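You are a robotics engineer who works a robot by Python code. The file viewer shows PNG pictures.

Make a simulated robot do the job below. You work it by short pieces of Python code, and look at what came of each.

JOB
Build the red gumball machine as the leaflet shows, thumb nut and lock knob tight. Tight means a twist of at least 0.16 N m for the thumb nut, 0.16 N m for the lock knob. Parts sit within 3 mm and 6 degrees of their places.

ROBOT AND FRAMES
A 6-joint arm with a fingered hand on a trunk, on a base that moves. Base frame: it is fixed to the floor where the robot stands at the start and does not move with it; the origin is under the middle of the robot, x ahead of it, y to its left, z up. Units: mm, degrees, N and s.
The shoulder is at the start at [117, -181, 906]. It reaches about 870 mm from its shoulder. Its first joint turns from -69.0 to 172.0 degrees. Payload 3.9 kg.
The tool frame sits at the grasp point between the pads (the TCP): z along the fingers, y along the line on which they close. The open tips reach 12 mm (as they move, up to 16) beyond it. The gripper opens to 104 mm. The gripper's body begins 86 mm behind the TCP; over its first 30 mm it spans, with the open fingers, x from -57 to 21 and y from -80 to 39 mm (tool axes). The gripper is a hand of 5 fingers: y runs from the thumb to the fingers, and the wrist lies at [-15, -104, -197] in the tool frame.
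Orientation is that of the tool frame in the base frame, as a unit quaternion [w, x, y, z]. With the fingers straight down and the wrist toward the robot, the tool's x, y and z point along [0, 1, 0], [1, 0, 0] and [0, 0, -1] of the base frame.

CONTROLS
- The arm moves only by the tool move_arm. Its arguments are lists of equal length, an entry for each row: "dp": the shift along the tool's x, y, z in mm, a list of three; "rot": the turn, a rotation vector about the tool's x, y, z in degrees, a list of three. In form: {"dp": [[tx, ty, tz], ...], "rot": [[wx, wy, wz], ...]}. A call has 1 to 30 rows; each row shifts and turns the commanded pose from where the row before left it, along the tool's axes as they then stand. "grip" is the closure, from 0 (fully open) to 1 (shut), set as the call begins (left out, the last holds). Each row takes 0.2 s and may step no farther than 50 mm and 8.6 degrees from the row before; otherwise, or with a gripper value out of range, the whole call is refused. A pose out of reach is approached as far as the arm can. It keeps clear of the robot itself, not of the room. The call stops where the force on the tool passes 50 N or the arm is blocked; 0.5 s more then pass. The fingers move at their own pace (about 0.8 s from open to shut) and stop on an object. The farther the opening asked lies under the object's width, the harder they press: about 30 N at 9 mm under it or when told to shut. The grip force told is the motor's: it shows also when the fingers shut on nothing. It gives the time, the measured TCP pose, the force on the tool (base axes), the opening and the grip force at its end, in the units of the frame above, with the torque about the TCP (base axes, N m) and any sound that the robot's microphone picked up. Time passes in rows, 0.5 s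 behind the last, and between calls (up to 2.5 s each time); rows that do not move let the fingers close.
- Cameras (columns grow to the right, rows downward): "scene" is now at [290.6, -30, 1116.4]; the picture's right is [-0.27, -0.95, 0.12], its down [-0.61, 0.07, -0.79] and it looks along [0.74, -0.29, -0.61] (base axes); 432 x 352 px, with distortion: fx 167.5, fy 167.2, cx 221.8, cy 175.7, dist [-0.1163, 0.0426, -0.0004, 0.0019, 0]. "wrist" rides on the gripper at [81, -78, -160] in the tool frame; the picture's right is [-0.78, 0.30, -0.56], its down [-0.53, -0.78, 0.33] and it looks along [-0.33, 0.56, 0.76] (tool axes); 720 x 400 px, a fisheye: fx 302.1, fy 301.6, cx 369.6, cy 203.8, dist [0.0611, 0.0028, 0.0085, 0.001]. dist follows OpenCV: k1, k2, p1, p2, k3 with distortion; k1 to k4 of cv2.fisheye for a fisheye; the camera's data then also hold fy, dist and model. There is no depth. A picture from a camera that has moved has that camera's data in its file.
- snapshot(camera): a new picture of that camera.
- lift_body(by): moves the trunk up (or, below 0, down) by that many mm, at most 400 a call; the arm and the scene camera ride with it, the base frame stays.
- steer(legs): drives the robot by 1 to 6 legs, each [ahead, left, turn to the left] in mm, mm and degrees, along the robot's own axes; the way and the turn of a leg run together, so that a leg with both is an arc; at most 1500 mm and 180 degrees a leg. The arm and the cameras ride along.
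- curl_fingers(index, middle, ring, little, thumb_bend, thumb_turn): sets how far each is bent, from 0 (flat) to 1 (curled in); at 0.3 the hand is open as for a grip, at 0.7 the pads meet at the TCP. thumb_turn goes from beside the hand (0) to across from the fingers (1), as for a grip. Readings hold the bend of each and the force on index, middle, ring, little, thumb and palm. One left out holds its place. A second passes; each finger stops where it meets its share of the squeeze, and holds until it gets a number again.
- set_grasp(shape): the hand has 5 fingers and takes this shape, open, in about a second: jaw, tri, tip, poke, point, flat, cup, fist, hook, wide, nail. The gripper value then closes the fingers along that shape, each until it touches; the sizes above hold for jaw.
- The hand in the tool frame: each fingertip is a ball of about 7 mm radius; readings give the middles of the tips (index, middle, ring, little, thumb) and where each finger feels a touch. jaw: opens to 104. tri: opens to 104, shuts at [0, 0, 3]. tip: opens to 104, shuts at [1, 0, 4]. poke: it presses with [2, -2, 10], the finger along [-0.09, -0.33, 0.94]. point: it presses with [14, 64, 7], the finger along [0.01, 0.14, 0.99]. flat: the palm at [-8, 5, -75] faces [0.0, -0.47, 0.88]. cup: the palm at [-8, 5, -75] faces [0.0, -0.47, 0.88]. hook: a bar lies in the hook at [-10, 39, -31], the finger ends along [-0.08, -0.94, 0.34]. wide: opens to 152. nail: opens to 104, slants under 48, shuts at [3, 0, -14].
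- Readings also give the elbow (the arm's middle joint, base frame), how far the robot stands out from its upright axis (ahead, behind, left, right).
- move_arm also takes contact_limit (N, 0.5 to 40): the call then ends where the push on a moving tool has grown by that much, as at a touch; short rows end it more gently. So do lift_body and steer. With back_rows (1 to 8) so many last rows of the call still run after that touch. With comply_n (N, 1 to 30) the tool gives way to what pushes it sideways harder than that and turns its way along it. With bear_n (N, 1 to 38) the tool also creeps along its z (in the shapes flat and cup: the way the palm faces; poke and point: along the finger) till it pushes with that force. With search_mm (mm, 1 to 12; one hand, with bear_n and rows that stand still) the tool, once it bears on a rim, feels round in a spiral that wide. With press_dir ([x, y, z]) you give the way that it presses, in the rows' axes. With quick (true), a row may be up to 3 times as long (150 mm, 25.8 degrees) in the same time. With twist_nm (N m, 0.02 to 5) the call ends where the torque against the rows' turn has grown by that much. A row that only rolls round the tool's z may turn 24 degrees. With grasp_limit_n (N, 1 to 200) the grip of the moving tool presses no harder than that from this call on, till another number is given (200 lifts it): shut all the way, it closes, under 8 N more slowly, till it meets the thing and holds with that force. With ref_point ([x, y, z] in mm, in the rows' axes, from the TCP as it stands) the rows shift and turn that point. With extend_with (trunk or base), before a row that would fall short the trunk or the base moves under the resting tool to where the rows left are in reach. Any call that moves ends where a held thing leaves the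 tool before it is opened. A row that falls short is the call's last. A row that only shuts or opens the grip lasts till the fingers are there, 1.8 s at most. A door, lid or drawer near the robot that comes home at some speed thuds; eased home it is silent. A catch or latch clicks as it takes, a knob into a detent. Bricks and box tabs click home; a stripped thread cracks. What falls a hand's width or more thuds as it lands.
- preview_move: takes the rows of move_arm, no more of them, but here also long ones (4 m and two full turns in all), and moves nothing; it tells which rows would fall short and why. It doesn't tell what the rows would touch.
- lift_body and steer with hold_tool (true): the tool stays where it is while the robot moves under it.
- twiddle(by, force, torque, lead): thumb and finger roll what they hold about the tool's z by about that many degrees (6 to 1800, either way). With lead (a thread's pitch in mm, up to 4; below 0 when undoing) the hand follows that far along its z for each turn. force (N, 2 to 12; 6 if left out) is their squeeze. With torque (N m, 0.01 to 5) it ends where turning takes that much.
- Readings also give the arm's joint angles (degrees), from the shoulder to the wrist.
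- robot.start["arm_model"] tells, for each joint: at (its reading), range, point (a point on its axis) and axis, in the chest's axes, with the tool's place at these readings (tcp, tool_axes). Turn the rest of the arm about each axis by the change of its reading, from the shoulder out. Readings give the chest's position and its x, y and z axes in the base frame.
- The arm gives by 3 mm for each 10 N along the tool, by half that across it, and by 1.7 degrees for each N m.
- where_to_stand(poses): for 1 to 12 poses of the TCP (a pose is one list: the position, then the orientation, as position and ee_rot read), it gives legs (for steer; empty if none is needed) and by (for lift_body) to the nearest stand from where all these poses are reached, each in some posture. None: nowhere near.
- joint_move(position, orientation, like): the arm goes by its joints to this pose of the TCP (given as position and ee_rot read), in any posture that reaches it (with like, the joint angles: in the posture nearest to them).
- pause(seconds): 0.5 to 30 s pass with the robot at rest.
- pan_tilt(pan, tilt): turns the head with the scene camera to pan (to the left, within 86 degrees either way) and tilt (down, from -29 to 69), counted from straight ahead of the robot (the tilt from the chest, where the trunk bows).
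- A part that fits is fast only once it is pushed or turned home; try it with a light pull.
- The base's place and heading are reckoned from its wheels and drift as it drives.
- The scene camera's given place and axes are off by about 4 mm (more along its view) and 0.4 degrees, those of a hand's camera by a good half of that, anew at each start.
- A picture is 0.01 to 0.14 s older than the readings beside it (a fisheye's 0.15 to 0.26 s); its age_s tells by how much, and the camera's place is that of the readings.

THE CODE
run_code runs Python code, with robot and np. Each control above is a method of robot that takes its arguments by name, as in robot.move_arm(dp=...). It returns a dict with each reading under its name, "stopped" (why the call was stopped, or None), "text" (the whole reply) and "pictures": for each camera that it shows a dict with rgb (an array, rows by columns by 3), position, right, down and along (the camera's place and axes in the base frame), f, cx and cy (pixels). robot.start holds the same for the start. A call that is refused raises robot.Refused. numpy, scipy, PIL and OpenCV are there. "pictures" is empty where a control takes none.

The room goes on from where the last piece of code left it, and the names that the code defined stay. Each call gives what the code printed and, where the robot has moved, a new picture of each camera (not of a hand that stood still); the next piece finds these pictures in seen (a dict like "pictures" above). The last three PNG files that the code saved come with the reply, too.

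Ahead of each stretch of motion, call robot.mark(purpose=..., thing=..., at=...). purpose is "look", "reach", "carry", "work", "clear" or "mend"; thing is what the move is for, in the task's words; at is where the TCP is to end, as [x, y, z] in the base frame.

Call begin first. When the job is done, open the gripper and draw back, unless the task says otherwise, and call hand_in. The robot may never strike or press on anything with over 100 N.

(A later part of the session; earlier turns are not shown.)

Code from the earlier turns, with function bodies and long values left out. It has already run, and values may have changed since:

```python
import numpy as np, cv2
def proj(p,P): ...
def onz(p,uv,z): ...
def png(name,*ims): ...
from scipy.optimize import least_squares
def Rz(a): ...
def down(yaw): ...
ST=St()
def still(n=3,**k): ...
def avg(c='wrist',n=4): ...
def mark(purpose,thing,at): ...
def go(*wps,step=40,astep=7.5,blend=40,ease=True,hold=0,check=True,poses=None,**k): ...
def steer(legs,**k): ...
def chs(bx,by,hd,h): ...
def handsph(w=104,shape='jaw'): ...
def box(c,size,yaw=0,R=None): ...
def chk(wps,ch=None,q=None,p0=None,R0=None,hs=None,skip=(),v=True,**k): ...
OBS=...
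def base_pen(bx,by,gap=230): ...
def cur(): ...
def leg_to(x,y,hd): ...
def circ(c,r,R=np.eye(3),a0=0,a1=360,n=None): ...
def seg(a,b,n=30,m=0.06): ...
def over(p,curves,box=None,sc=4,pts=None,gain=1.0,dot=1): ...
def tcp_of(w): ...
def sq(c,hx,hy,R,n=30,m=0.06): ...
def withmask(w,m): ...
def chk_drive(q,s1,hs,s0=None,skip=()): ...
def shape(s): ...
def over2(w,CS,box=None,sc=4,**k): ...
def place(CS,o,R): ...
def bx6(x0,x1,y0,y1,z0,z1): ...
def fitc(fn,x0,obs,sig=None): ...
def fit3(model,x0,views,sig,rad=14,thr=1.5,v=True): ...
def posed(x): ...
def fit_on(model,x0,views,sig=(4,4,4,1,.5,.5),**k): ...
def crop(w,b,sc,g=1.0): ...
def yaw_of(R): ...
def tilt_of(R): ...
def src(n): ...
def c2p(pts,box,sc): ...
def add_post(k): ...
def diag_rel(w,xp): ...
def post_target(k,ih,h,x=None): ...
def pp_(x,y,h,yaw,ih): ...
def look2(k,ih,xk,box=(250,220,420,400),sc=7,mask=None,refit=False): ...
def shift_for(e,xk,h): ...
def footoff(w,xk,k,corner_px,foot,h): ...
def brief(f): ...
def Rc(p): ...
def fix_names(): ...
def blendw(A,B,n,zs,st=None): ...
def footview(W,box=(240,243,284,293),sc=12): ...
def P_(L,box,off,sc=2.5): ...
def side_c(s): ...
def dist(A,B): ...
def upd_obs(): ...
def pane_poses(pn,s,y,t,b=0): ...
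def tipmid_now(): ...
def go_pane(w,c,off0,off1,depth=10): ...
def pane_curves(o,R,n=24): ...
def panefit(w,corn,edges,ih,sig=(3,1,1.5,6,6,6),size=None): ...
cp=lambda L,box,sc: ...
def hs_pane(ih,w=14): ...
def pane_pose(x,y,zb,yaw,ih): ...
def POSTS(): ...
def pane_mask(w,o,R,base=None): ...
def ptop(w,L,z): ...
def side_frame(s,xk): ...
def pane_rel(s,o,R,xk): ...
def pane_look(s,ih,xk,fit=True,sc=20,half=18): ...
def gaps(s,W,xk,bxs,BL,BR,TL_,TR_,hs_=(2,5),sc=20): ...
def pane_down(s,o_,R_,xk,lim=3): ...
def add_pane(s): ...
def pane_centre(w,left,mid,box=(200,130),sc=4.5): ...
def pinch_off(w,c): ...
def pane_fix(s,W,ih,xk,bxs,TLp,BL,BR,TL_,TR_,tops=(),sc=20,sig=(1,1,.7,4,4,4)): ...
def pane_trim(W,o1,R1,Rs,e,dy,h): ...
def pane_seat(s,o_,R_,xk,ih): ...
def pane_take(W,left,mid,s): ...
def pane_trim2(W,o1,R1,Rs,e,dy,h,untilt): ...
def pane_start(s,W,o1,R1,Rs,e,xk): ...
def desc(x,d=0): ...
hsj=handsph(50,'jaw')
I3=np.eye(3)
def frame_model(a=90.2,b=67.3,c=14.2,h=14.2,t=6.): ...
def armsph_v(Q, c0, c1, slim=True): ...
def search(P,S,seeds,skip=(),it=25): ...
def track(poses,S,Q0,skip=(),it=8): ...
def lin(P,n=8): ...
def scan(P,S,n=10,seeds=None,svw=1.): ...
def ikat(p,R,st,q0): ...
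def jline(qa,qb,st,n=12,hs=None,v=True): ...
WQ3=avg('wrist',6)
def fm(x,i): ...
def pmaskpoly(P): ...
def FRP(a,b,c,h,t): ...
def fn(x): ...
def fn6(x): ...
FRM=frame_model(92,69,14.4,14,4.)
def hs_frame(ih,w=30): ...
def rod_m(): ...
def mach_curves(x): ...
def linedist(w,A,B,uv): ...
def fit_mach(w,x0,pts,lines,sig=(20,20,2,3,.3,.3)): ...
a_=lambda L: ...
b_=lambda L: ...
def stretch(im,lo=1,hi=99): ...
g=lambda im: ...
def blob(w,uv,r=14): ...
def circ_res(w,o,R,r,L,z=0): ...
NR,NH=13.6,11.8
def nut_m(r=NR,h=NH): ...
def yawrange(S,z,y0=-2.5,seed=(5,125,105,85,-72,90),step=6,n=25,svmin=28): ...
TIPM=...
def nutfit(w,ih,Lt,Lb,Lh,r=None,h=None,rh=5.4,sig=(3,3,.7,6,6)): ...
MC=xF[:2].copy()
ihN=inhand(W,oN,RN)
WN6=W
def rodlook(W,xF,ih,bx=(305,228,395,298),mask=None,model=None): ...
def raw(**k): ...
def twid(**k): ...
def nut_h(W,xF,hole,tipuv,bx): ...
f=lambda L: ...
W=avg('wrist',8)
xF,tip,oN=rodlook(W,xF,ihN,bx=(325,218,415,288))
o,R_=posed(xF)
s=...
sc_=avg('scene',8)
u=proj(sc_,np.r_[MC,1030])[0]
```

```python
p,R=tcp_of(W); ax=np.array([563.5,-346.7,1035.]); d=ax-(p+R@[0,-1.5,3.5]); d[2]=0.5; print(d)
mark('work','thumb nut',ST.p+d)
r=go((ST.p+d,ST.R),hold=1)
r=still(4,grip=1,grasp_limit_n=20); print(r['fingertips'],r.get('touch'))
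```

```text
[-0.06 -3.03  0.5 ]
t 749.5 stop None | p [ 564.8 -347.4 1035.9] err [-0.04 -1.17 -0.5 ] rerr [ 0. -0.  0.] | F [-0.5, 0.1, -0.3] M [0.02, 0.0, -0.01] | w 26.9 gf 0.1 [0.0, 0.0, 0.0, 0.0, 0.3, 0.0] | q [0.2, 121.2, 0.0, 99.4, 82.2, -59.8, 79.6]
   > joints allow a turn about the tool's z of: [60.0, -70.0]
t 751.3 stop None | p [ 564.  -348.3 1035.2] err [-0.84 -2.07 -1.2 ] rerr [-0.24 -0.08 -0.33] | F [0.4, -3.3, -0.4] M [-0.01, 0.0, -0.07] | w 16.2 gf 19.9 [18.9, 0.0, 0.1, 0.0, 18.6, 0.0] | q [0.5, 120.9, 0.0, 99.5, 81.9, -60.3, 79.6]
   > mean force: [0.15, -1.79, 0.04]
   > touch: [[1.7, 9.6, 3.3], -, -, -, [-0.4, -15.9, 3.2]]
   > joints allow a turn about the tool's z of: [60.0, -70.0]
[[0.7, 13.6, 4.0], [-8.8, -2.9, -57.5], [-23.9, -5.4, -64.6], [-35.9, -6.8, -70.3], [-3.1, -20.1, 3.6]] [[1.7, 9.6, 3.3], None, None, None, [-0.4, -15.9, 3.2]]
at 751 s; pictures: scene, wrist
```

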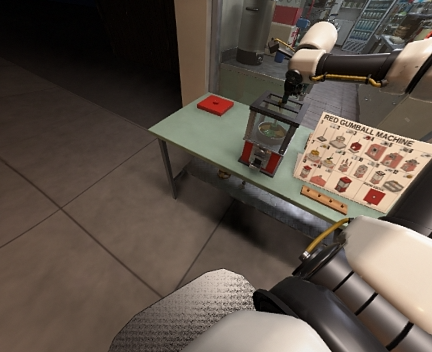

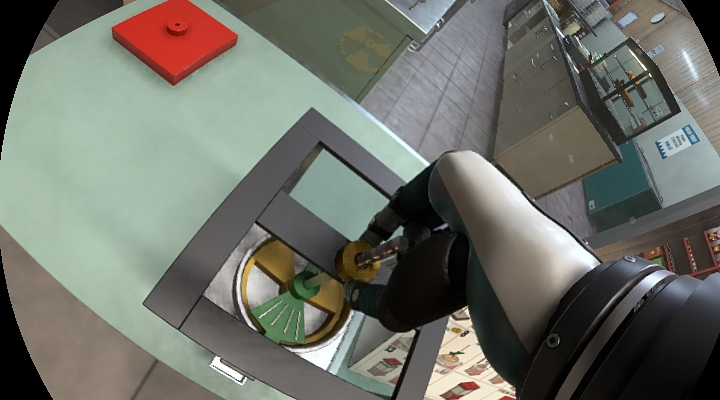

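```python
def twist(ax,deg,step=1.5,**k):
    n=int(np.ceil(abs(deg)/step)); a=ST.R.T@np.array([0,0,-1.]); ref=ST.R.T@(np.asarray(ax)-np.array(ST.r['position']))
    y0=yaw_of(ST.R); r=raw(dp=[[0,0,0]]*n,rot=[(a*deg/n).tolist()]*n,ref_point=ref.tolist(),**k); print('turned %.1f'%(y0-yaw_of(ST.R)),r['fingertips'][0],r['fingertips'][4]); return r
def mz(ax,n=4):
    M=[];F=[]
    for i in range(n):
        r=robot.pause(seconds=0.5); ST.r=r; M.append(r['moment']); F.append(r['force'])
    M=np.array(M); F=np.array(F); m=M.mean(0)+np.cross((np.array(r['position'])-ax)/1000,F.mean(0)); print('Mz',M[:,2],'F',F.mean(0).round(1),'about the rod %.3f'%m[2],r.get('sound')); return m[2]
axN=ST.p+ST.R@[-0.3,-3.2,3.5]
mark('work','thumb nut',ST.p)
r=twist(axN,24,twist_nm=0.25); m=mz(axN,2)
```

```text
t 755.2 stop None | p [ 563.3 -348.8 1037.8] err [0. 0. 0.] rerr [0. 0. 0.] | F [1.2, -5.7, -0.1] M [-0.03, -0.07, 0.25] | w 14.6 gf 20.2 [21.1, 0.0, 0.1, 0.1, 22.8, 0.1] | q [-8.5, 132.0, 0.0, 96.9, 88.7, -66.1, 102.9]
   > touch: [[0.2, 8.5, 3.6], -, -, -, [-4.8, -15.1, 2.1]]
   > joints allow a turn about the tool's z of: [30.0, -80.0]
turned 23.9 [1.2, 13.5, 4.3] [-6.5, -17.6, 2.0]
Mz [0.22 0.23] F [-1.2 -7.   0.2] about the rod 0.210 None
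at 756 s; pictures: scene, wrist
```

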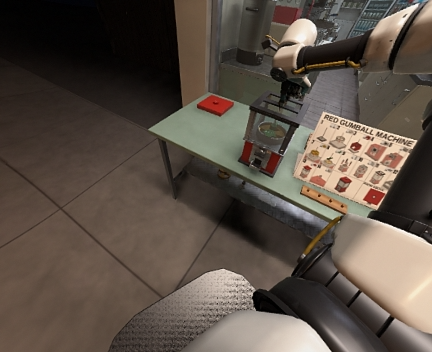

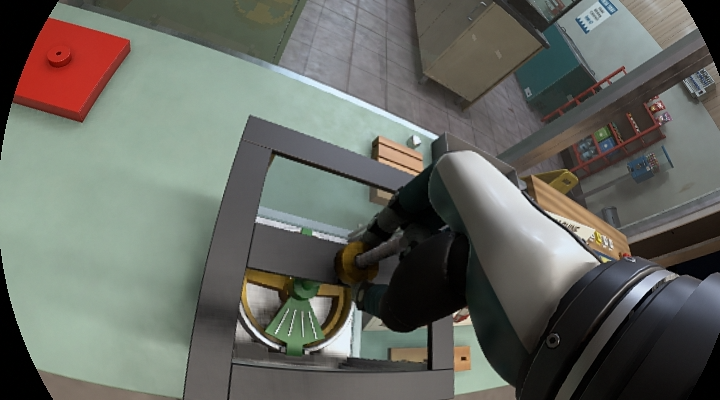

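```python
W=avg('wrist',4); xF2,CS=fit_on(FRM,xF,[withmask(W,TIPM)],sig=(4,4,2,2,1,1))
r=go((ST.p+[-0.3,-1.8,0],ST.R),hold=2); print(r['fingertips'],r.get('touch'))
T=np.array([t for t in r['touch'] if t]); axN=np.array(r['position'])+ST.R@T[[0,-1]].mean(0); m=mz(axN,2)
```

```text
x [ 560.95 -347.3  1024.89   -2.47    1.03    0.47] 
 sd [0.08 0.05 0.18 0.05 0.21 0.2 ] n [203] mad [0.16]
t 756.9 stop None | p [ 563.3 -352.  1037.6] err [ 0.3 -1.4 -0.2] rerr [-0.07  0.09  0.1 ] | F [-1.7, -6.3, 0.1] M [-0.01, -0.03, 0.31] | w 14.7 gf 19.9 [19.1, 0.1, 0.0, 0.0, 23.8, 0.1] | q [-8.1, 131.5, 0.0, 97.1, 88.3, -66.5, 102.7]
   > mean force: [-1.71, -5.63, 0.11]
   > touch: [[-0.4, 9.3, 4.3], -, -, -, [-2.0, -15.7, 2.8]]
   > joints allow a turn about the tool's z of: [30.0, -80.0]
[[1.2, 13.5, 4.3], [-8.8, -1.9, -59.8], [-25.0, -4.9, -66.2], [-37.1, -6.6, -69.9], [-4.7, -18.3, 1.9]] [[-0.4, 9.3, 4.3], None, None, None, [-2.0, -15.7, 2.8]]
Mz [0.29 0.3 ] F [-2.  -5.2  1. ] about the rod 0.278 None
at 758 s; pictures: scene, wrist
```

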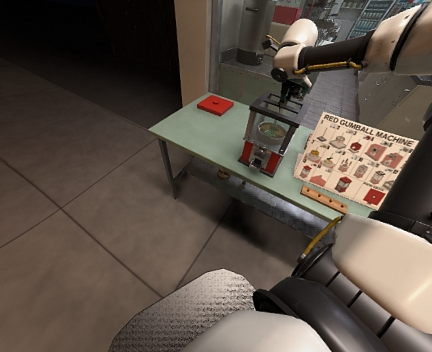

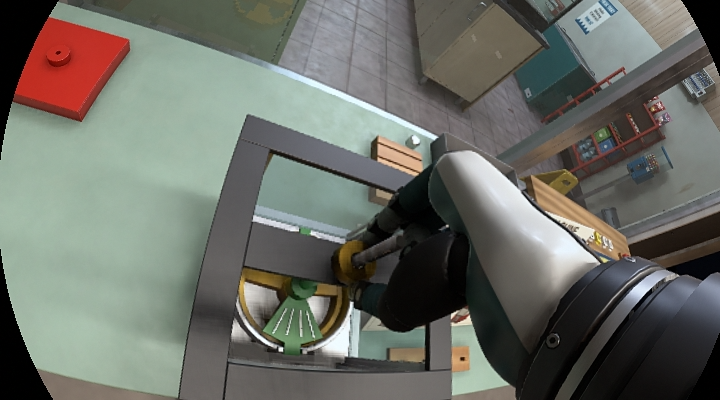

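```python
mark('clear','thumb nut',ST.p)
r=still(2,grip=1-44/104); print(r['fingertips'])
W=avg('wrist',6); WN9=W; xF,CS=fit_on(FRM,xF,[withmask(W,TIPM)],sig=(4,4,2,2,1,1))
png('a.png',over2(W,CS,(160,90,480,400),4))
png('b.png',np.array(crop(WQ3,(0,75,130,235),7))); png('c.png',np.array(crop(WN6,(60,0,210,110),8)))
```

```text
t 759.8 stop None | p [ 563.  -350.9 1037.8] err [ 0.  -0.3  0. ] rerr [-0.16  0.03  0.09] | F [-0.4, 0.3, -0.2] M [0.02, 0.03, 0.03] | w 46.2 gf 0.0 [0.1, 0.0, 0.0, 0.1, 0.0, 0.1] | q [-8.0, 131.5, 0.0, 97.1, 88.4, -66.6, 102.6]
   > mean force: [-0.03, -1.53, -0.15]
   > joints allow a turn about the tool's z of: [30.0, -80.0]
[[0.0, 29.5, 3.9], [-9.4, -4.2, -48.2], [-24.9, -6.6, -56.3], [-37.0, -8.5, -62.7], [-0.6, -31.4, 3.6]]
x [ 562.76 -347.02 1024.61   -2.36    1.04    0.83] 
 sd [0.08 0.05 0.16 0.05 0.2  0.21] n [204] mad [0.17]
box (160, 90, 480, 400) sc 4
at 760 s; pictures: scene, wrist, a.png, b.png, c.png
```

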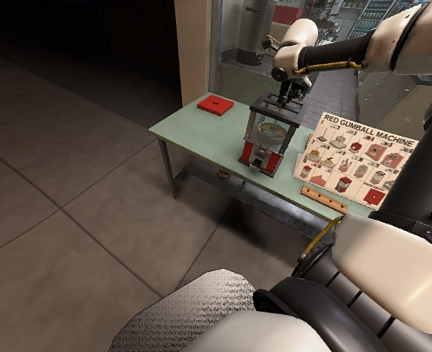

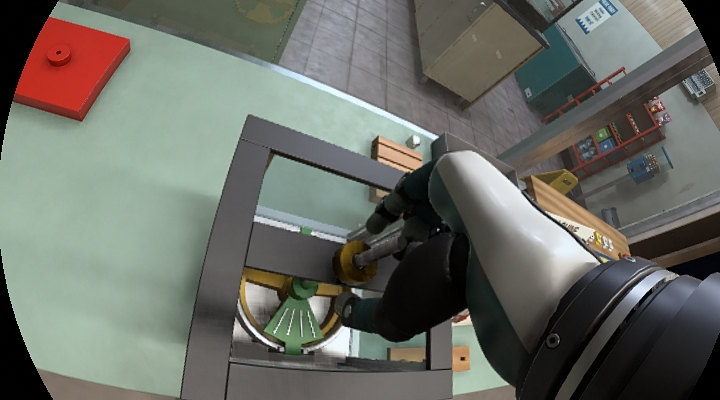

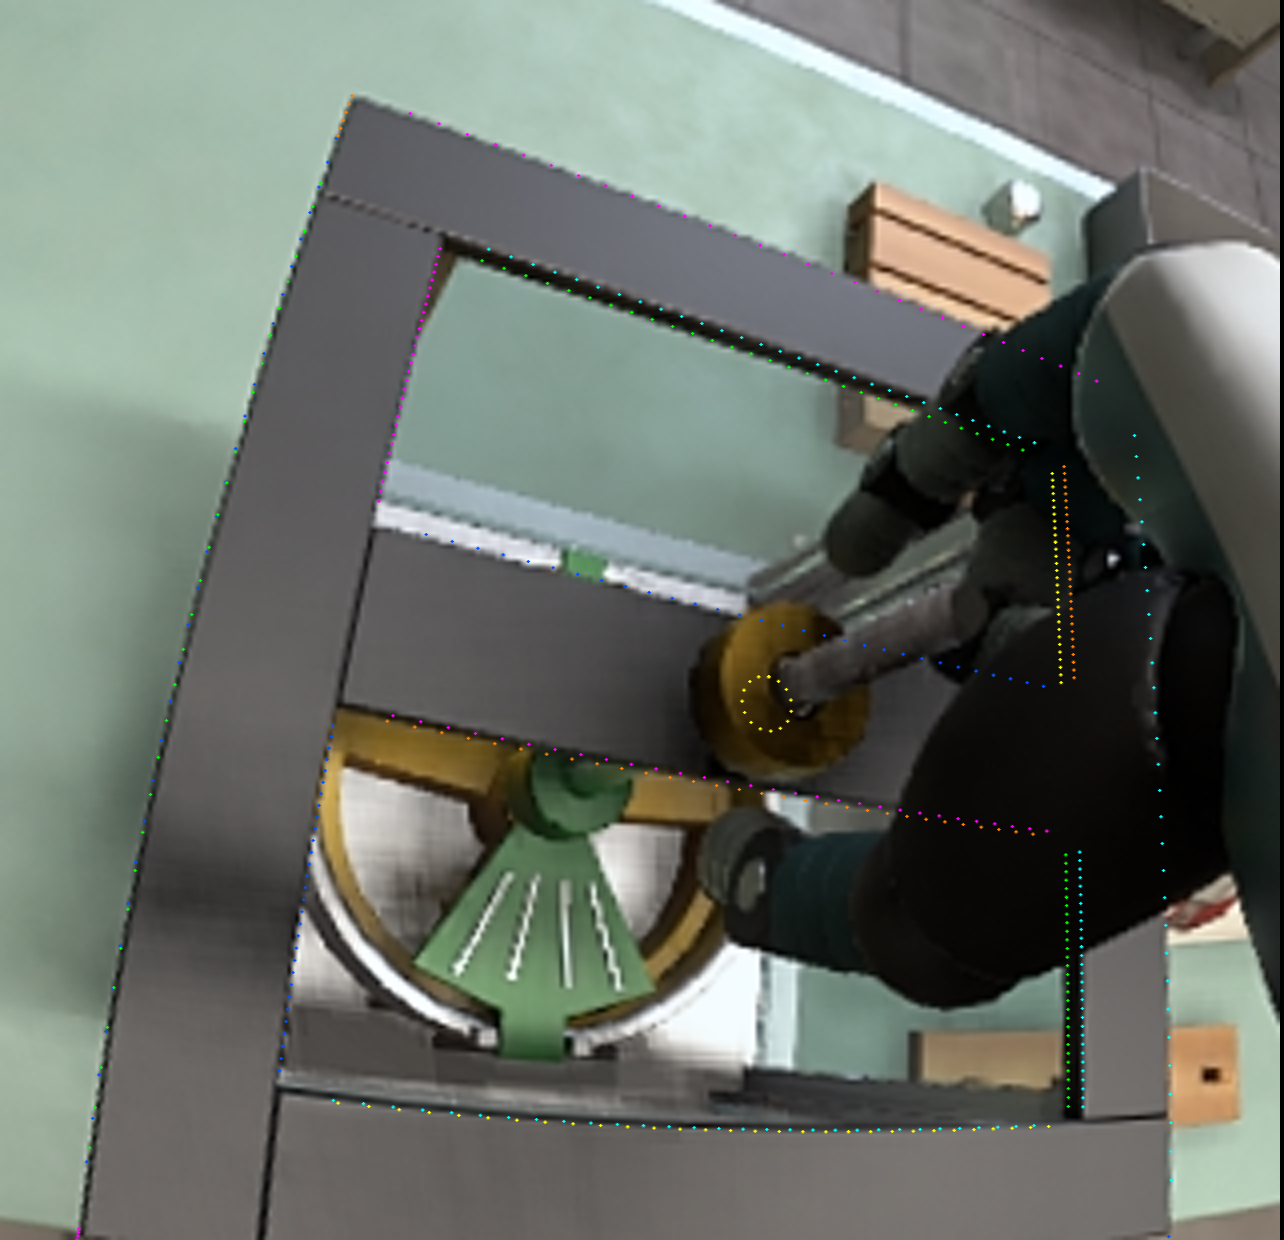

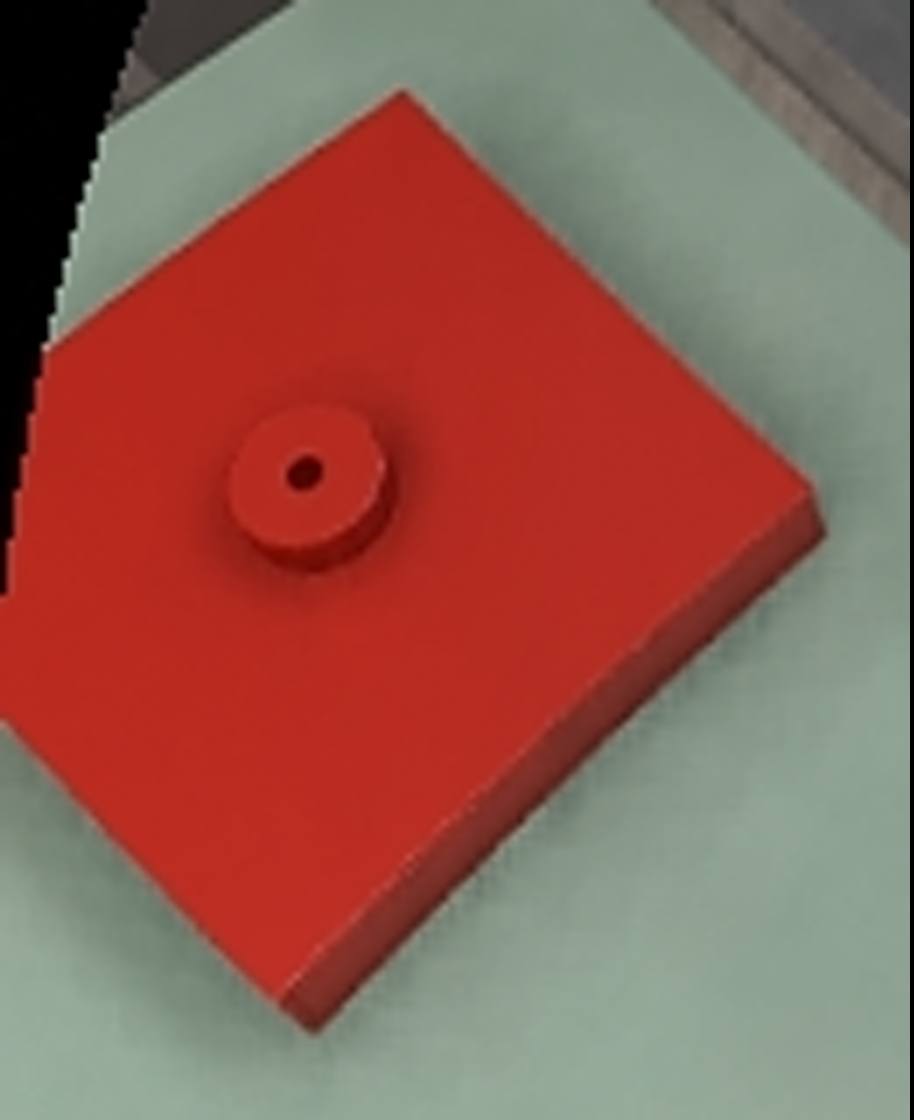

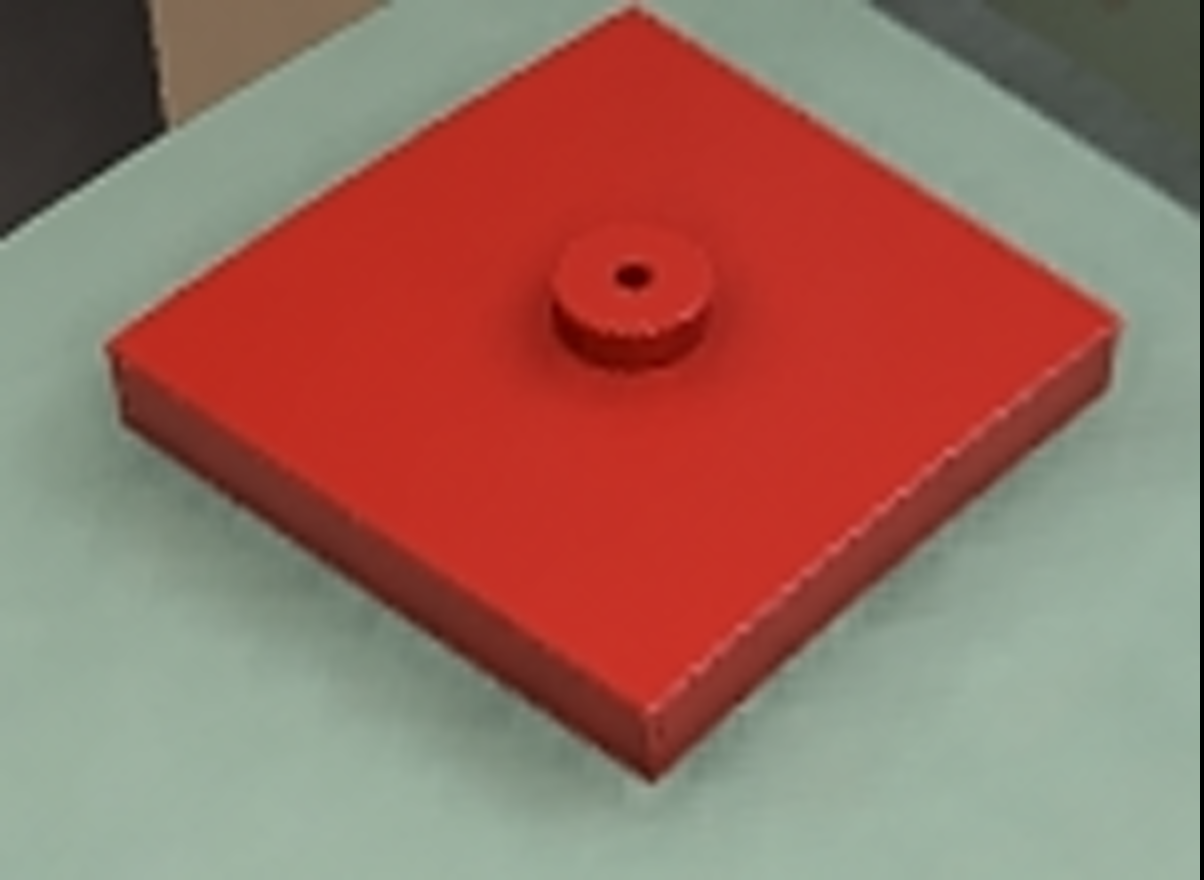

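```python
def LP(a,h,rb,hb): return {'FL':(a,a,0),'FR':(a,-a,0),'NR':(-a,-a,0),'NL':(-a,a,0),'FRb':(a,-a,-h),'NRb':(-a,-a,-h),'NLb':(-a,a,-h),'FLb':(a,a,-h),'H':(0,0,hb)}
pl6=c2p({'FL':(634,6),'FR':(1120,320),'NR':(648,712),'NL':(107,345),'FRb':(1110,392),'NRb':(653,786),'NLb':(124,418),'H':(633,275)},(60,0),8)
pl3=c2p({'FL':(403,89),'FR':(812,487),'NR':(278,998),'FRb':(828,537),'NRb':(316,1036),'H':(305,472)},(0,75),7)
fl=lambda x:{k:np.array([x[0],x[1],739.5+x[4]])+Rz(x[2])@np.array(v) for k,v in LP(x[3],x[4],20,x[5]).items()}
xl=fitc(fl,np.array([900,90,0,96,28,16.]),[(WN6,pl6)],[50,50,20,20,20,20]); xl3=fitc(fl,np.array([900,90,0,96,28,16.]),[(WQ3,pl3)],[50,50,20,20,20,20])
def lid_model(a=96,h=28,rb=20,hb=16):
    C=sq([0,0,0],a,a,I3)+sq([0,0,-h],a,a,I3)+[seg([sx*a,sy*a,0],[sx*a,sy*a,-h],6) for sx in(1,-1) for sy in(1,-1)]+[circ([0,0,hb],rb,n=40),circ([0,0,hb],4.8,n=16)]
    return C,[bx6(-a,a,-a,a,-h,0)]
LM=lid_model(xl[3],xl[4],20,xl[5]); png('c.png',over(WN6,[np.array([xl[0],xl[1],739.5+xl[4]])+c@Rz(xl[2]).T for c in LM[0]+[circ([0,0,0],20,n=40)]],(60,0,210,110),8))
```

```text
corners x [878.14  96.82  -1.65  90.5   26.23  15.24] res 0.5
corners x [880.73  91.09  -1.73  90.26  27.42  14.77] res 0.3
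box (60, 0, 210, 110) sc 8
at 760 s; pictures: c.png
```

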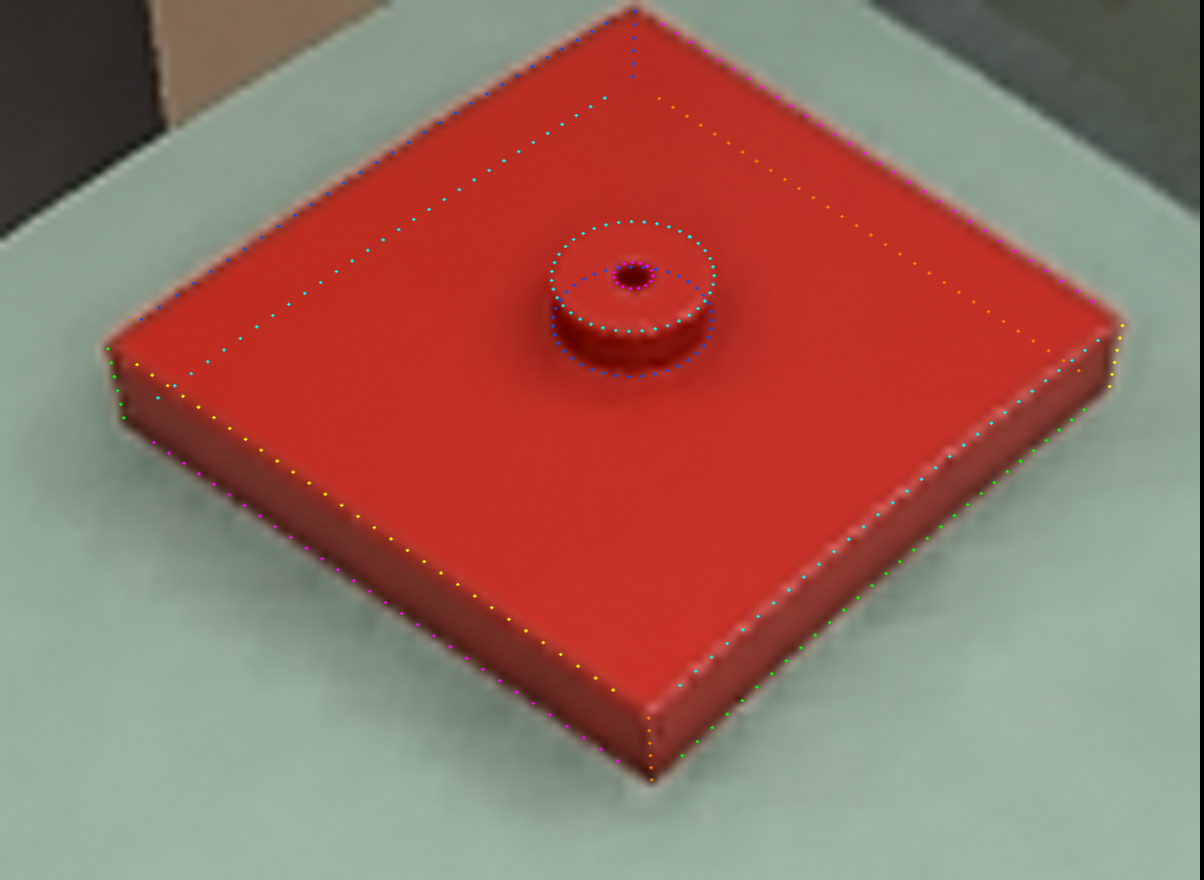

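```python
MC=np.array([562.8,-347.]); MY=-2.4; upd_obs(); [add_pane(s) for s in 'KLRF']; OBS['frame']=box([*MC,1017],[184,184,14],MY)
LC=np.array([879.,95.]); OBS['lid']=box([*LC,753],[184,184,28],-1.7)
st=cur(); print(st)
for yw in (0,10,20):
  for dx in (0,-30):
    Tup=(np.r_[MC+[dx,25],1125],down(yw)); rr=chk([(ST.p+[0,0,65],ST.R),Tup],hs=handsph(44,'tip'),skip=('rod','frame'),blend=6)
    S5=st+np.r_[LC-Tup[0][:2]-[25,0],0,0]; p1=Tup[0]+np.r_[S5[:2]-st[:2],0]; print('  ',yw,S5,base_pen(*S5[:2]))
    r2=chk([(np.r_[LC,779],down(yw)),(np.r_[p1[:2],1150],down(yw))],ch=chs(*S5),q=rr['q'],p0=p1,R0=Tup[1],hs=hsj,skip=('lid','table'),blend=1)
```

```text
[-186.5 -501.7   59.7  153. ]
err 0.0 sv 53 margin 5 dq 8 q [ -8. 142.  85. 107. -60.  70.] {'glassK': (41, 21), 'glassF': (44, 37), 'glassR': (48, 27), 'glassL': (66, 37)}
   0 [104.7 -84.7  59.7 153. ] 0
err 0.0 sv 49 margin 3 dq 8 q [ -5. 144.  80. 112. -62.  64.] {'frame': (119, 39), 'postA': (126, 39), 'glassL': (138, 40), 'glassF': (142, 39)}
err 0.0 sv 57 margin 5 dq 6 q [ -3. 142.  93. 104. -61.  76.] {'glassK': (41, 21), 'glassF': (44, 37), 'glassR': (48, 27), 'glassL': (66, 37)}
   0 [134.7 -84.7  59.7 153. ] 0
err 0.0 sv 56 margin 3 dq 8 q [ -0. 144.  88. 109. -63.  70.] {'frame': (104, 39), 'postA': (111, 39), 'glassL': (122, 39), 'glassF': (126, 39)}
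err 0.0 sv 49 margin 8 dq 9 q [ -5. 139.  86. 108. -56.  60.] {'glassK': (41, 21), 'glassF': (44, 37), 'glassR': (48, 27), 'glassL': (66, 37)}
   10 [104.7 -84.7  59.7 153. ] 0
err 0.0 sv 47 margin 5 dq 8 q [ -3. 142.  80. 114. -58.  54.] {'frame': (109, 39), 'postA': (115, 40), 'glassL': (124, 40), 'glassF': (130, 40)}
err 0.0 sv 53 margin 8 dq 7 q [  0. 139.  94. 104. -58.  66.] {'glassK': (41, 21), 'glassF': (44, 37), 'glassR': (48, 27), 'glassL': (66, 37)}
   10 [134.7 -84.7  59.7 153. ] 0
err 0.0 sv 53 margin 6 dq 9 q [  2. 141.  89. 110. -60.  60.] {'frame': (92, 39), 'postA': (98, 39), 'glassL': (110, 40), 'glassF': (114, 39)}
err 0.0 sv 45 margin 10 dq 10 q [ -3. 137.  85. 111. -53.  48.] {'glassK': (41, 21), 'glassF': (44, 37), 'glassR': (48, 27), 'glassL': (66, 37)}
   20 [104.7 -84.7  59.7 153. ] 0
err 0.0 sv 41 margin 7 dq 10 q [ -1. 140.  80. 118. -55.  42.] {'frame': (99, 40), 'postA': (103, 40), 'glassL': (112, 40), 'glassF': (117, 40)}
err 0.0 sv 50 margin 10 dq 8 q [  2. 136.  94. 106. -55.  54.] {'glassK': (41, 21), 'glassF': (44, 37), 'glassR': (48, 27), 'glassL': (66, 37)}
   20 [134.7 -84.7  59.7 153. ] 0
err 0.0 sv 49 margin 8 dq 10 q [  4. 139.  89. 112. -57.  48.] {'frame': (81, 39), 'postA': (87, 40), 'glassL': (93, 40), 'glassF': (100, 40)}
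at 760 s; pictures: none, as the robot has not moved
```

```python
yw=5; Tup=(np.r_[MC+[-10,-8],1125],down(yw)); w=[(ST.p+[0,0,62],ST.R),Tup]
rr=chk(w,hs=handsph(44,'tip'),skip=('rod','frame'),blend=6)
S5=st+np.r_[LC-Tup[0][:2]-[20,0],0,0]; p1=Tup[0]+np.r_[S5[:2]-st[:2],0]; print(S5,base_pen(*S5[:2])); chk_drive(rr['q'],S5,hsj)
r2=chk([(np.r_[LC,779],down(yw)),(np.r_[p1[:2],1150],down(yw))],ch=chs(*S5),q=rr['q'],p0=p1,R0=Tup[1],hs=hsj,skip=('lid','table'),blend=1)
assert r2['err']<1 and r2['m']>5
mark('clear','thumb nut',Tup[0])
r=go(*w,step=20,blend=6)
W=avg('wrist',6); WN10=W; png('a.png',np.array(crop(W,(230,200,400,340),7)))
mark('reach','lid',p1)
r=steer([leg_to(*S5[:3])])
shape('tri')
WL1=avg('wrist',6)
```

```text
err 0.0 sv 55 margin 10 dq 8 q [  2. 134.  92.  99. -63.  67.] {'glassK': (41, 21), 'glassF': (44, 37), 'glassR': (48, 27), 'glassL': (66, 37)}
[119.7 -51.7  59.7 153. ] 0
drive {'rod': (18, 21), 'frame': (69, 25), 'postC': (73, 25), 'glassL': (74, 21)} basepen 0
err 0.0 sv 48 margin 10 dq 9 q [  4. 137.  87. 105. -64.  62.] {'frame': (97, 40), 'postA': (101, 40), 'glassL': (109, 40), 'postC': (116, 42)}
t 761.8 stop None | p [ 552.5 -354.7 1123.7] err [-0.3  0.3 -1.3] rerr [ 0.01 -0.16 -0.63] | F [-0.6, -0.5, 0.4] M [-0.01, -0.03, 0.0] | w 46.2 gf 0.0 [0.1, 0.1, 0.0, 0.1, 0.1, 0.0] | q [2.2, 133.8, 0.0, 92.5, 98.7, -63.2, 68.4]
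   > joints allow a turn about the tool's z of: [40.0, -70.0]
t 766.1 stop None | p [ 853.9   82.5 1123.1] err [0. 0. 0.] rerr [0. 0. 0.] | F [-0.5, 0.2, -0.1] M [0.02, 0.01, 0.01] | w 46.2 gf 0.0 [0.1, 0.0, 0.0, 0.0, 0.1, 0.1] | q [2.0, 134.0, 0.0, 92.4, 98.9, -63.1, 68.5]
   base [118.7, -62.6, 59.5] chest [127.6, -50.3, 1099.3] out [538.0, 311.0, 289.0, 617.0]
at 767 s; pictures: scene, wrist, a.png
```

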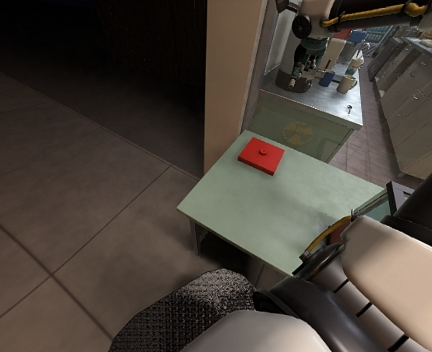

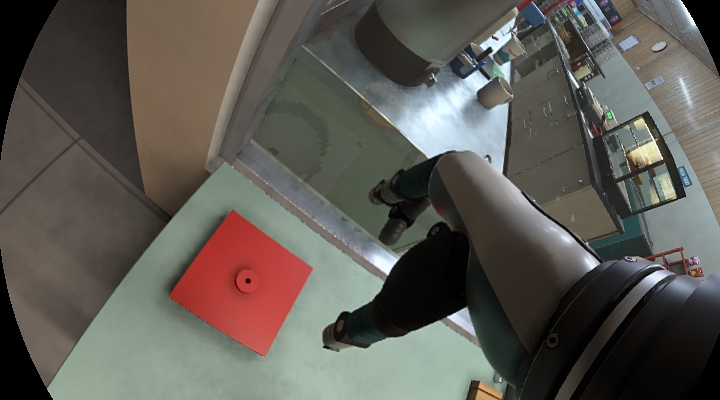

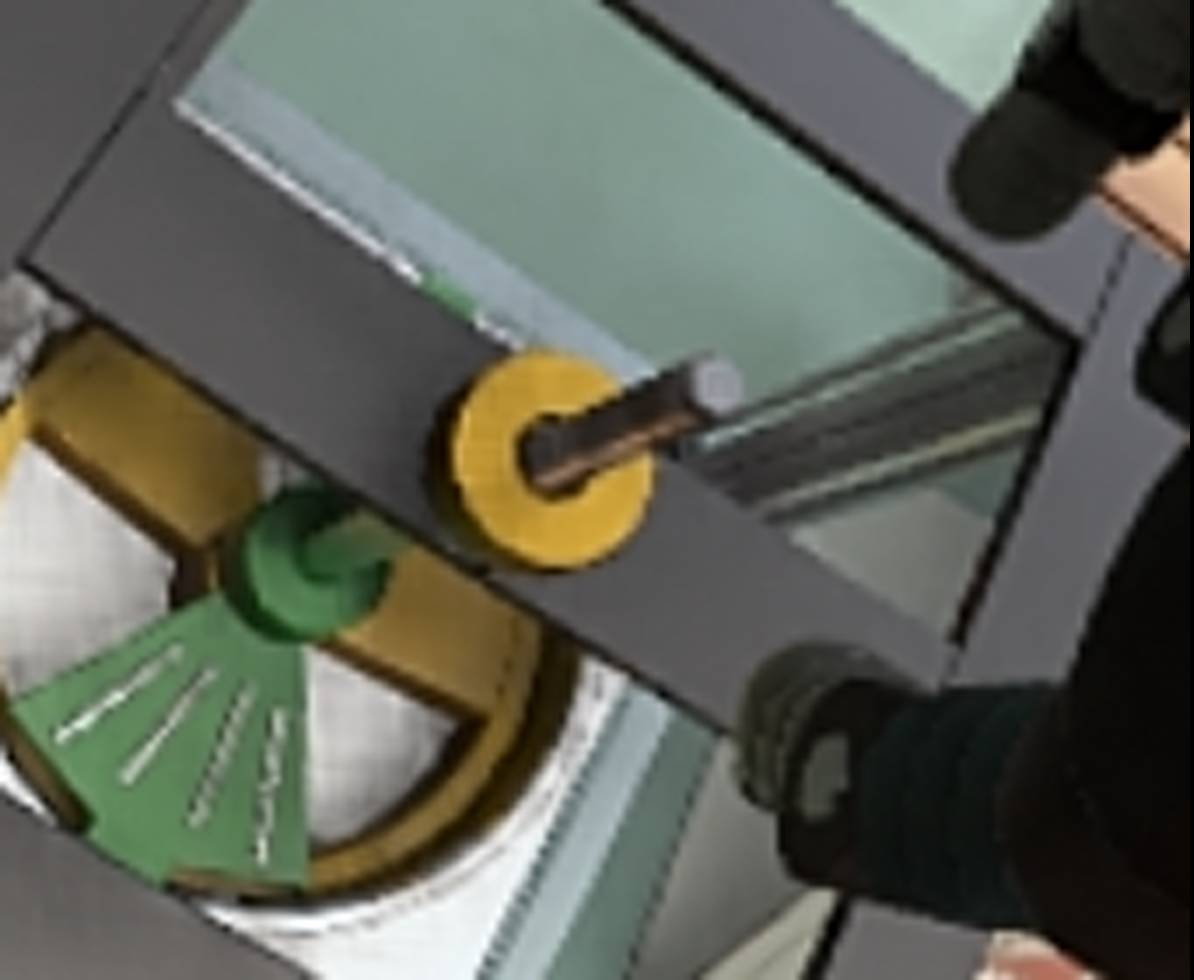

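```python
LM=lid_model(91,27,20,15)
xl,CS=fit_on(LM,np.array([*LC,766.5,-1.7]),[WL1],sig=(15,15,2,3,.3,.3)); LC=xl[:2].copy()
png('a.png',over2(WL1,CS,(160,200,330,365),6))
st=cur()
for yw in (35,43):
    r2=chk([(np.r_[LC,779],down(yw)),(np.r_[LC,900],down(yw)),(np.r_[LC-[30,0],1148],down(yw))],hs=hsj,skip=('lid','table'),blend=1)
    for d in ([30,0],[60,0],[60,40],[90,40]):
        p1=np.r_[LC-d,1148]; q1,e,s=ikat(p1,down(yw),st,r2['q']); S6=st+np.r_[MC-p1[:2],0,0]; print('   ',d,S6.round(),q1.round(),round(s),end=' ')
        chk([(np.r_[MC,1062],down(yw))],ch=chs(*S6),q=q1,p0=np.r_[MC,1148],R0=down(yw),hs=hsj,skip=tuple(OBS))
```

```text
x [876.98  96.68 765.37  -1.24   0.18   0.18] 
 sd [0.25 0.19 0.71 0.16 0.43 0.45] n [134] mad [0.09]
box (160, 200, 330, 365) sc 6
err 0.0 sv 35 margin 13 dq 11 q [  4. 134.  85. 119. -54.  26.] {'frame': (79, 40), 'postA': (83, 40), 'glassL': (91, 40), 'postC': (95, 43)}
    [30, 0] [-165. -506.   60.  153.] [  7. 134.  85. 119. -55.  26.] 45 err 0.0 sv 41 margin 13 dq 8 q [ 11. 119.  98.  96. -55.  39.] {}
Traceback (most recent call last):
  File "code407", line 9, in <module>
    chk([(np.r_[MC,1062],down(yw))],ch=chs(*S6),q=q1,p0=np.r_[MC,1148],R0=down(yw),hs=hsj,skip=tuple(OBS))
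    ~~~^^^^^^^^^^^^^^^^^^^^^^^^^^^^^^^^^^^^^^^^^^^^^^^^^^^^^^^^^^^^^^^^^^^^^^^^^^^^^^^^^^^^^^^^^^^^^^^^^^^
ValueError: min() iterable argument is empty
at 767 s; pictures: a.png
```

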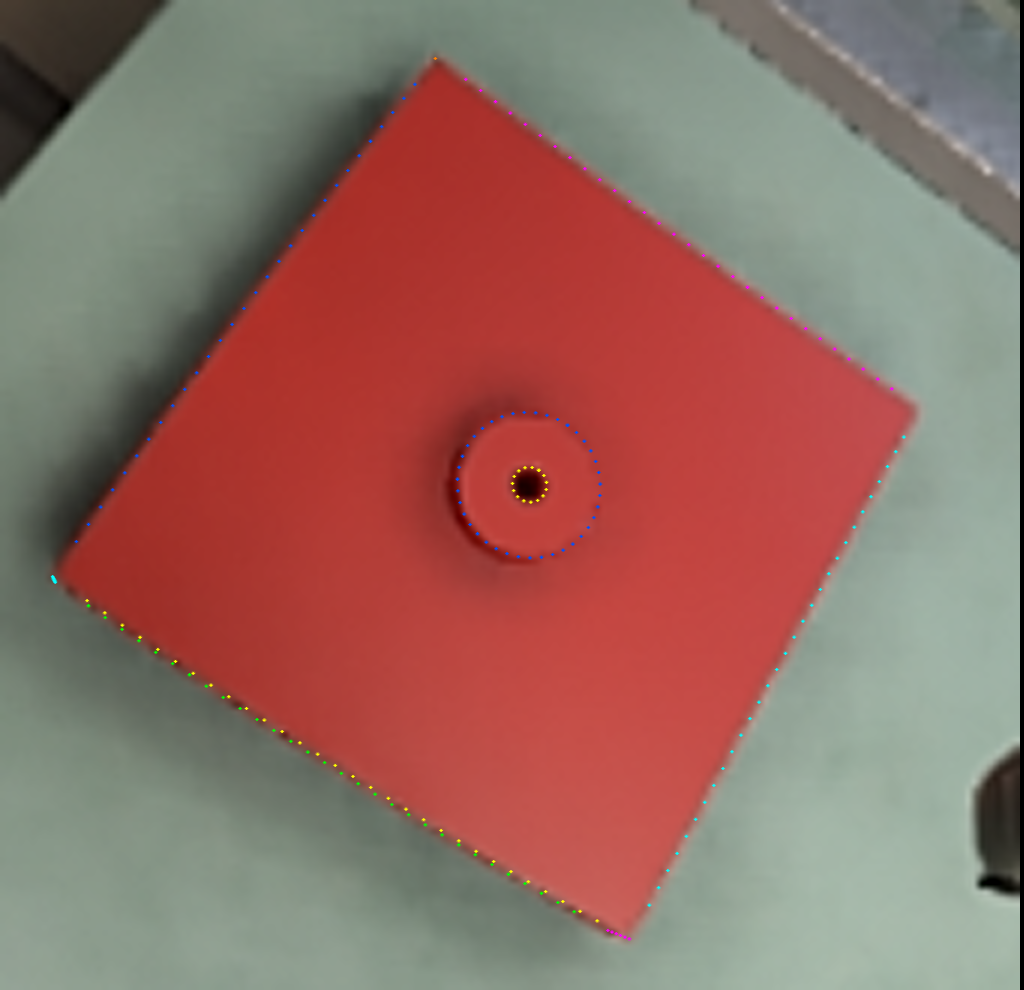

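```python
for yw in (35,43):
    r2=chk([(np.r_[LC,779],down(yw)),(np.r_[LC,900],down(yw)),(np.r_[LC-[30,0],1148],down(yw))],hs=hsj,skip=('lid','table'),blend=1)
    print(ikat(np.r_[LC,779],down(yw),st,[-30,115,90,70,-25,70]))
    for d in ([30,0],[60,0],[60,-20],[90,-20]):
        p1=np.r_[LC-d,1148]; q1,e,s=ikat(p1,down(yw),st,r2['q']); S6=st+np.r_[MC-p1[:2],0,0]; print('   ',d,S6.round(),q1.round(),round(s),end=' ')
        chk([(np.r_[MC,1062],down(yw))],ch=chs(*S6),q=q1,p0=np.r_[MC,1148],R0=down(yw),hs=hsj,skip=('rod','frame'))
```

```text
err 0.0 sv 35 margin 13 dq 11 q [  4. 134.  85. 119. -54.  26.] {'frame': (79, 40), 'postA': (83, 40), 'glassL': (91, 40), 'postC': (95, 43)}
(array([-31.61, 109.26,  92.57,  53.66, -20.42,  74.4 ]), np.float64(1.801683245386162e-13), np.float64(36.83581580029631))
    [30, 0] [-165. -506.   60.  153.] [  7. 134.  85. 119. -55.  26.] 45 err 0.0 sv 41 margin 13 dq 8 q [ 11. 119.  98.  96. -55.  39.] {'glassK': (47, 29), 'glassF': (58, 37), 'glassL': (58, 21), 'glassR': (62, 37)}
    [60, 0] [-135. -506.   60.  153.] [ 14. 132.  94. 113. -57.  33.] 48 err 0.0 sv 40 margin 15 dq 8 q [ 18. 113. 105.  89. -62.  45.] {'glassK': (47, 29), 'glassF': (58, 37), 'glassL': (58, 21), 'glassR': (62, 37)}
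    [60, -20] [-135. -526.   60.  153.] [  9. 136.  92. 117. -54.  32.] 47 err 0.0 sv 44 margin 11 dq 8 q [ 12. 121. 104.  94. -55.  46.] {'glassK': (47, 29), 'glassF': (58, 37), 'glassL': (58, 21), 'glassR': (62, 37)}
    [90, -20] [-105. -526.   60.  153.] [ 14. 135.  99. 113. -55.  39.] 49 err 0.0 sv 43 margin 12 dq 8 q [ 17. 117. 111.  89. -60.  51.] {'glassK': (47, 29), 'glassF': (58, 37), 'glassL': (58, 21), 'glassR': (62, 37)}
err 0.0 sv 26 margin 13 dq 13 q [  4. 134.  82. 127. -53.  13.] {'frame': (73, 40), 'postA': (77, 40), 'glassL': (85, 40), 'postC': (88, 43)}
(array([-31.28, 109.4 ,  91.35,  64.12, -15.57,  57.8 ]), np.float64(3.3558450594244966e-13), np.float64(27.15929295480266))
    [30, 0] [-165. -506.   60.  153.] [  7. 134.  82. 126. -55.  13.] 43 err 0.0 sv 38 margin 13 dq 8 q [ 11. 119.  95. 103. -53.  27.] {'glassK': (47, 29), 'glassL': (56, 21), 'glassR': (60, 37), 'glassF': (60, 37)}
    [60, 0] [-135. -506.   60.  153.] [ 13. 132.  91. 119. -56.  21.] 45 err 0.0 sv 36 margin 15 dq 8 q [ 19. 112. 103.  94. -61.  33.] {'glassK': (47, 29), 'glassL': (56, 21), 'glassR': (60, 37), 'glassF': (60, 37)}
    [60, -20] [-135. -526.   60.  153.] [  9. 136.  89. 124. -53.  20.] 45 err 0.0 sv 40 margin 11 dq 8 q [ 12. 120. 102. 100. -53.  34.] {'glassK': (47, 29), 'glassL': (56, 21), 'glassR': (60, 37), 'glassF': (60, 37)}
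    [90, -20] [-105. -526.   60.  153.] [ 15. 134.  97. 119. -54.  27.] 47 err 0.0 sv 39 margin 13 dq 9 q [ 18. 115. 109.  93. -59.  40.] {'glassK': (47, 29), 'glassL': (56, 21), 'glassR': (60, 37), 'glassF': (60, 37)}
at 767 s; pictures: none, as the robot has not moved
```

```python
RL=down(35); pg=(np.r_[LC,812],RL)
mark('reach','lid',pg[0])
r=go(pg,grip=1-62/104,step=35,hold=2); print(r['fingertips'])
WL2=avg('wrist',8)
TRM2=pmaskpoly([(325,290),(345,285),(372,296),(385,262),(352,225),(352,185),(385,160),(440,145),(720,145),(720,400),(470,400),(465,315),(400,350),(325,340)]).astype(np.uint8)
lm=lambda x,i:place(lid_model(x[4],27,x[5],x[6]),x[:3],Rz(x[3]))
x=fit3(lm,np.r_[xl[:4],91,20,15],[WL1,withmask(WL2,TRM2)],sig=(4,4,4,2,3,2,3))
png('a.png',over2(WL2,lm(x,0),(150,90,520,400),3.6))
```

```text
t 769.5 stop None | p [877.2  96.5 812.7] err [ 0.22 -0.18  0.7 ] rerr [-0.2   0.11  0.08] | F [-0.6, -0.9, -0.1] M [-0.01, -0.02, -0.01] | w 61.7 gf 0.1 [0.0, 0.0, 0.0, 0.0, 0.1, 0.0] | q [-28.7, 110.2, 0.0, 93.4, 61.7, -23.9, 66.8]
   > mean force: [0.55, 0.4, -0.78]
   > joints allow a turn about the tool's z of: [80.0, -10.0]
[[8.4, 38.6, 3.7], [-9.0, 38.6, 4.2], [-25.2, -7.1, -54.8], [-36.1, -7.9, -62.0], [0.1, -39.1, 3.1]]
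x [876.55  98.01 765.96  -1.02  91.07  19.42  13.86] 
 sd [0.27 0.12 0.72 0.09 0.24 0.17 0.48] n [93, 94] mad [0.24, 0.13]
box (150, 90, 520, 400) sc 3.6
at 770 s; pictures: scene, wrist, a.png
```

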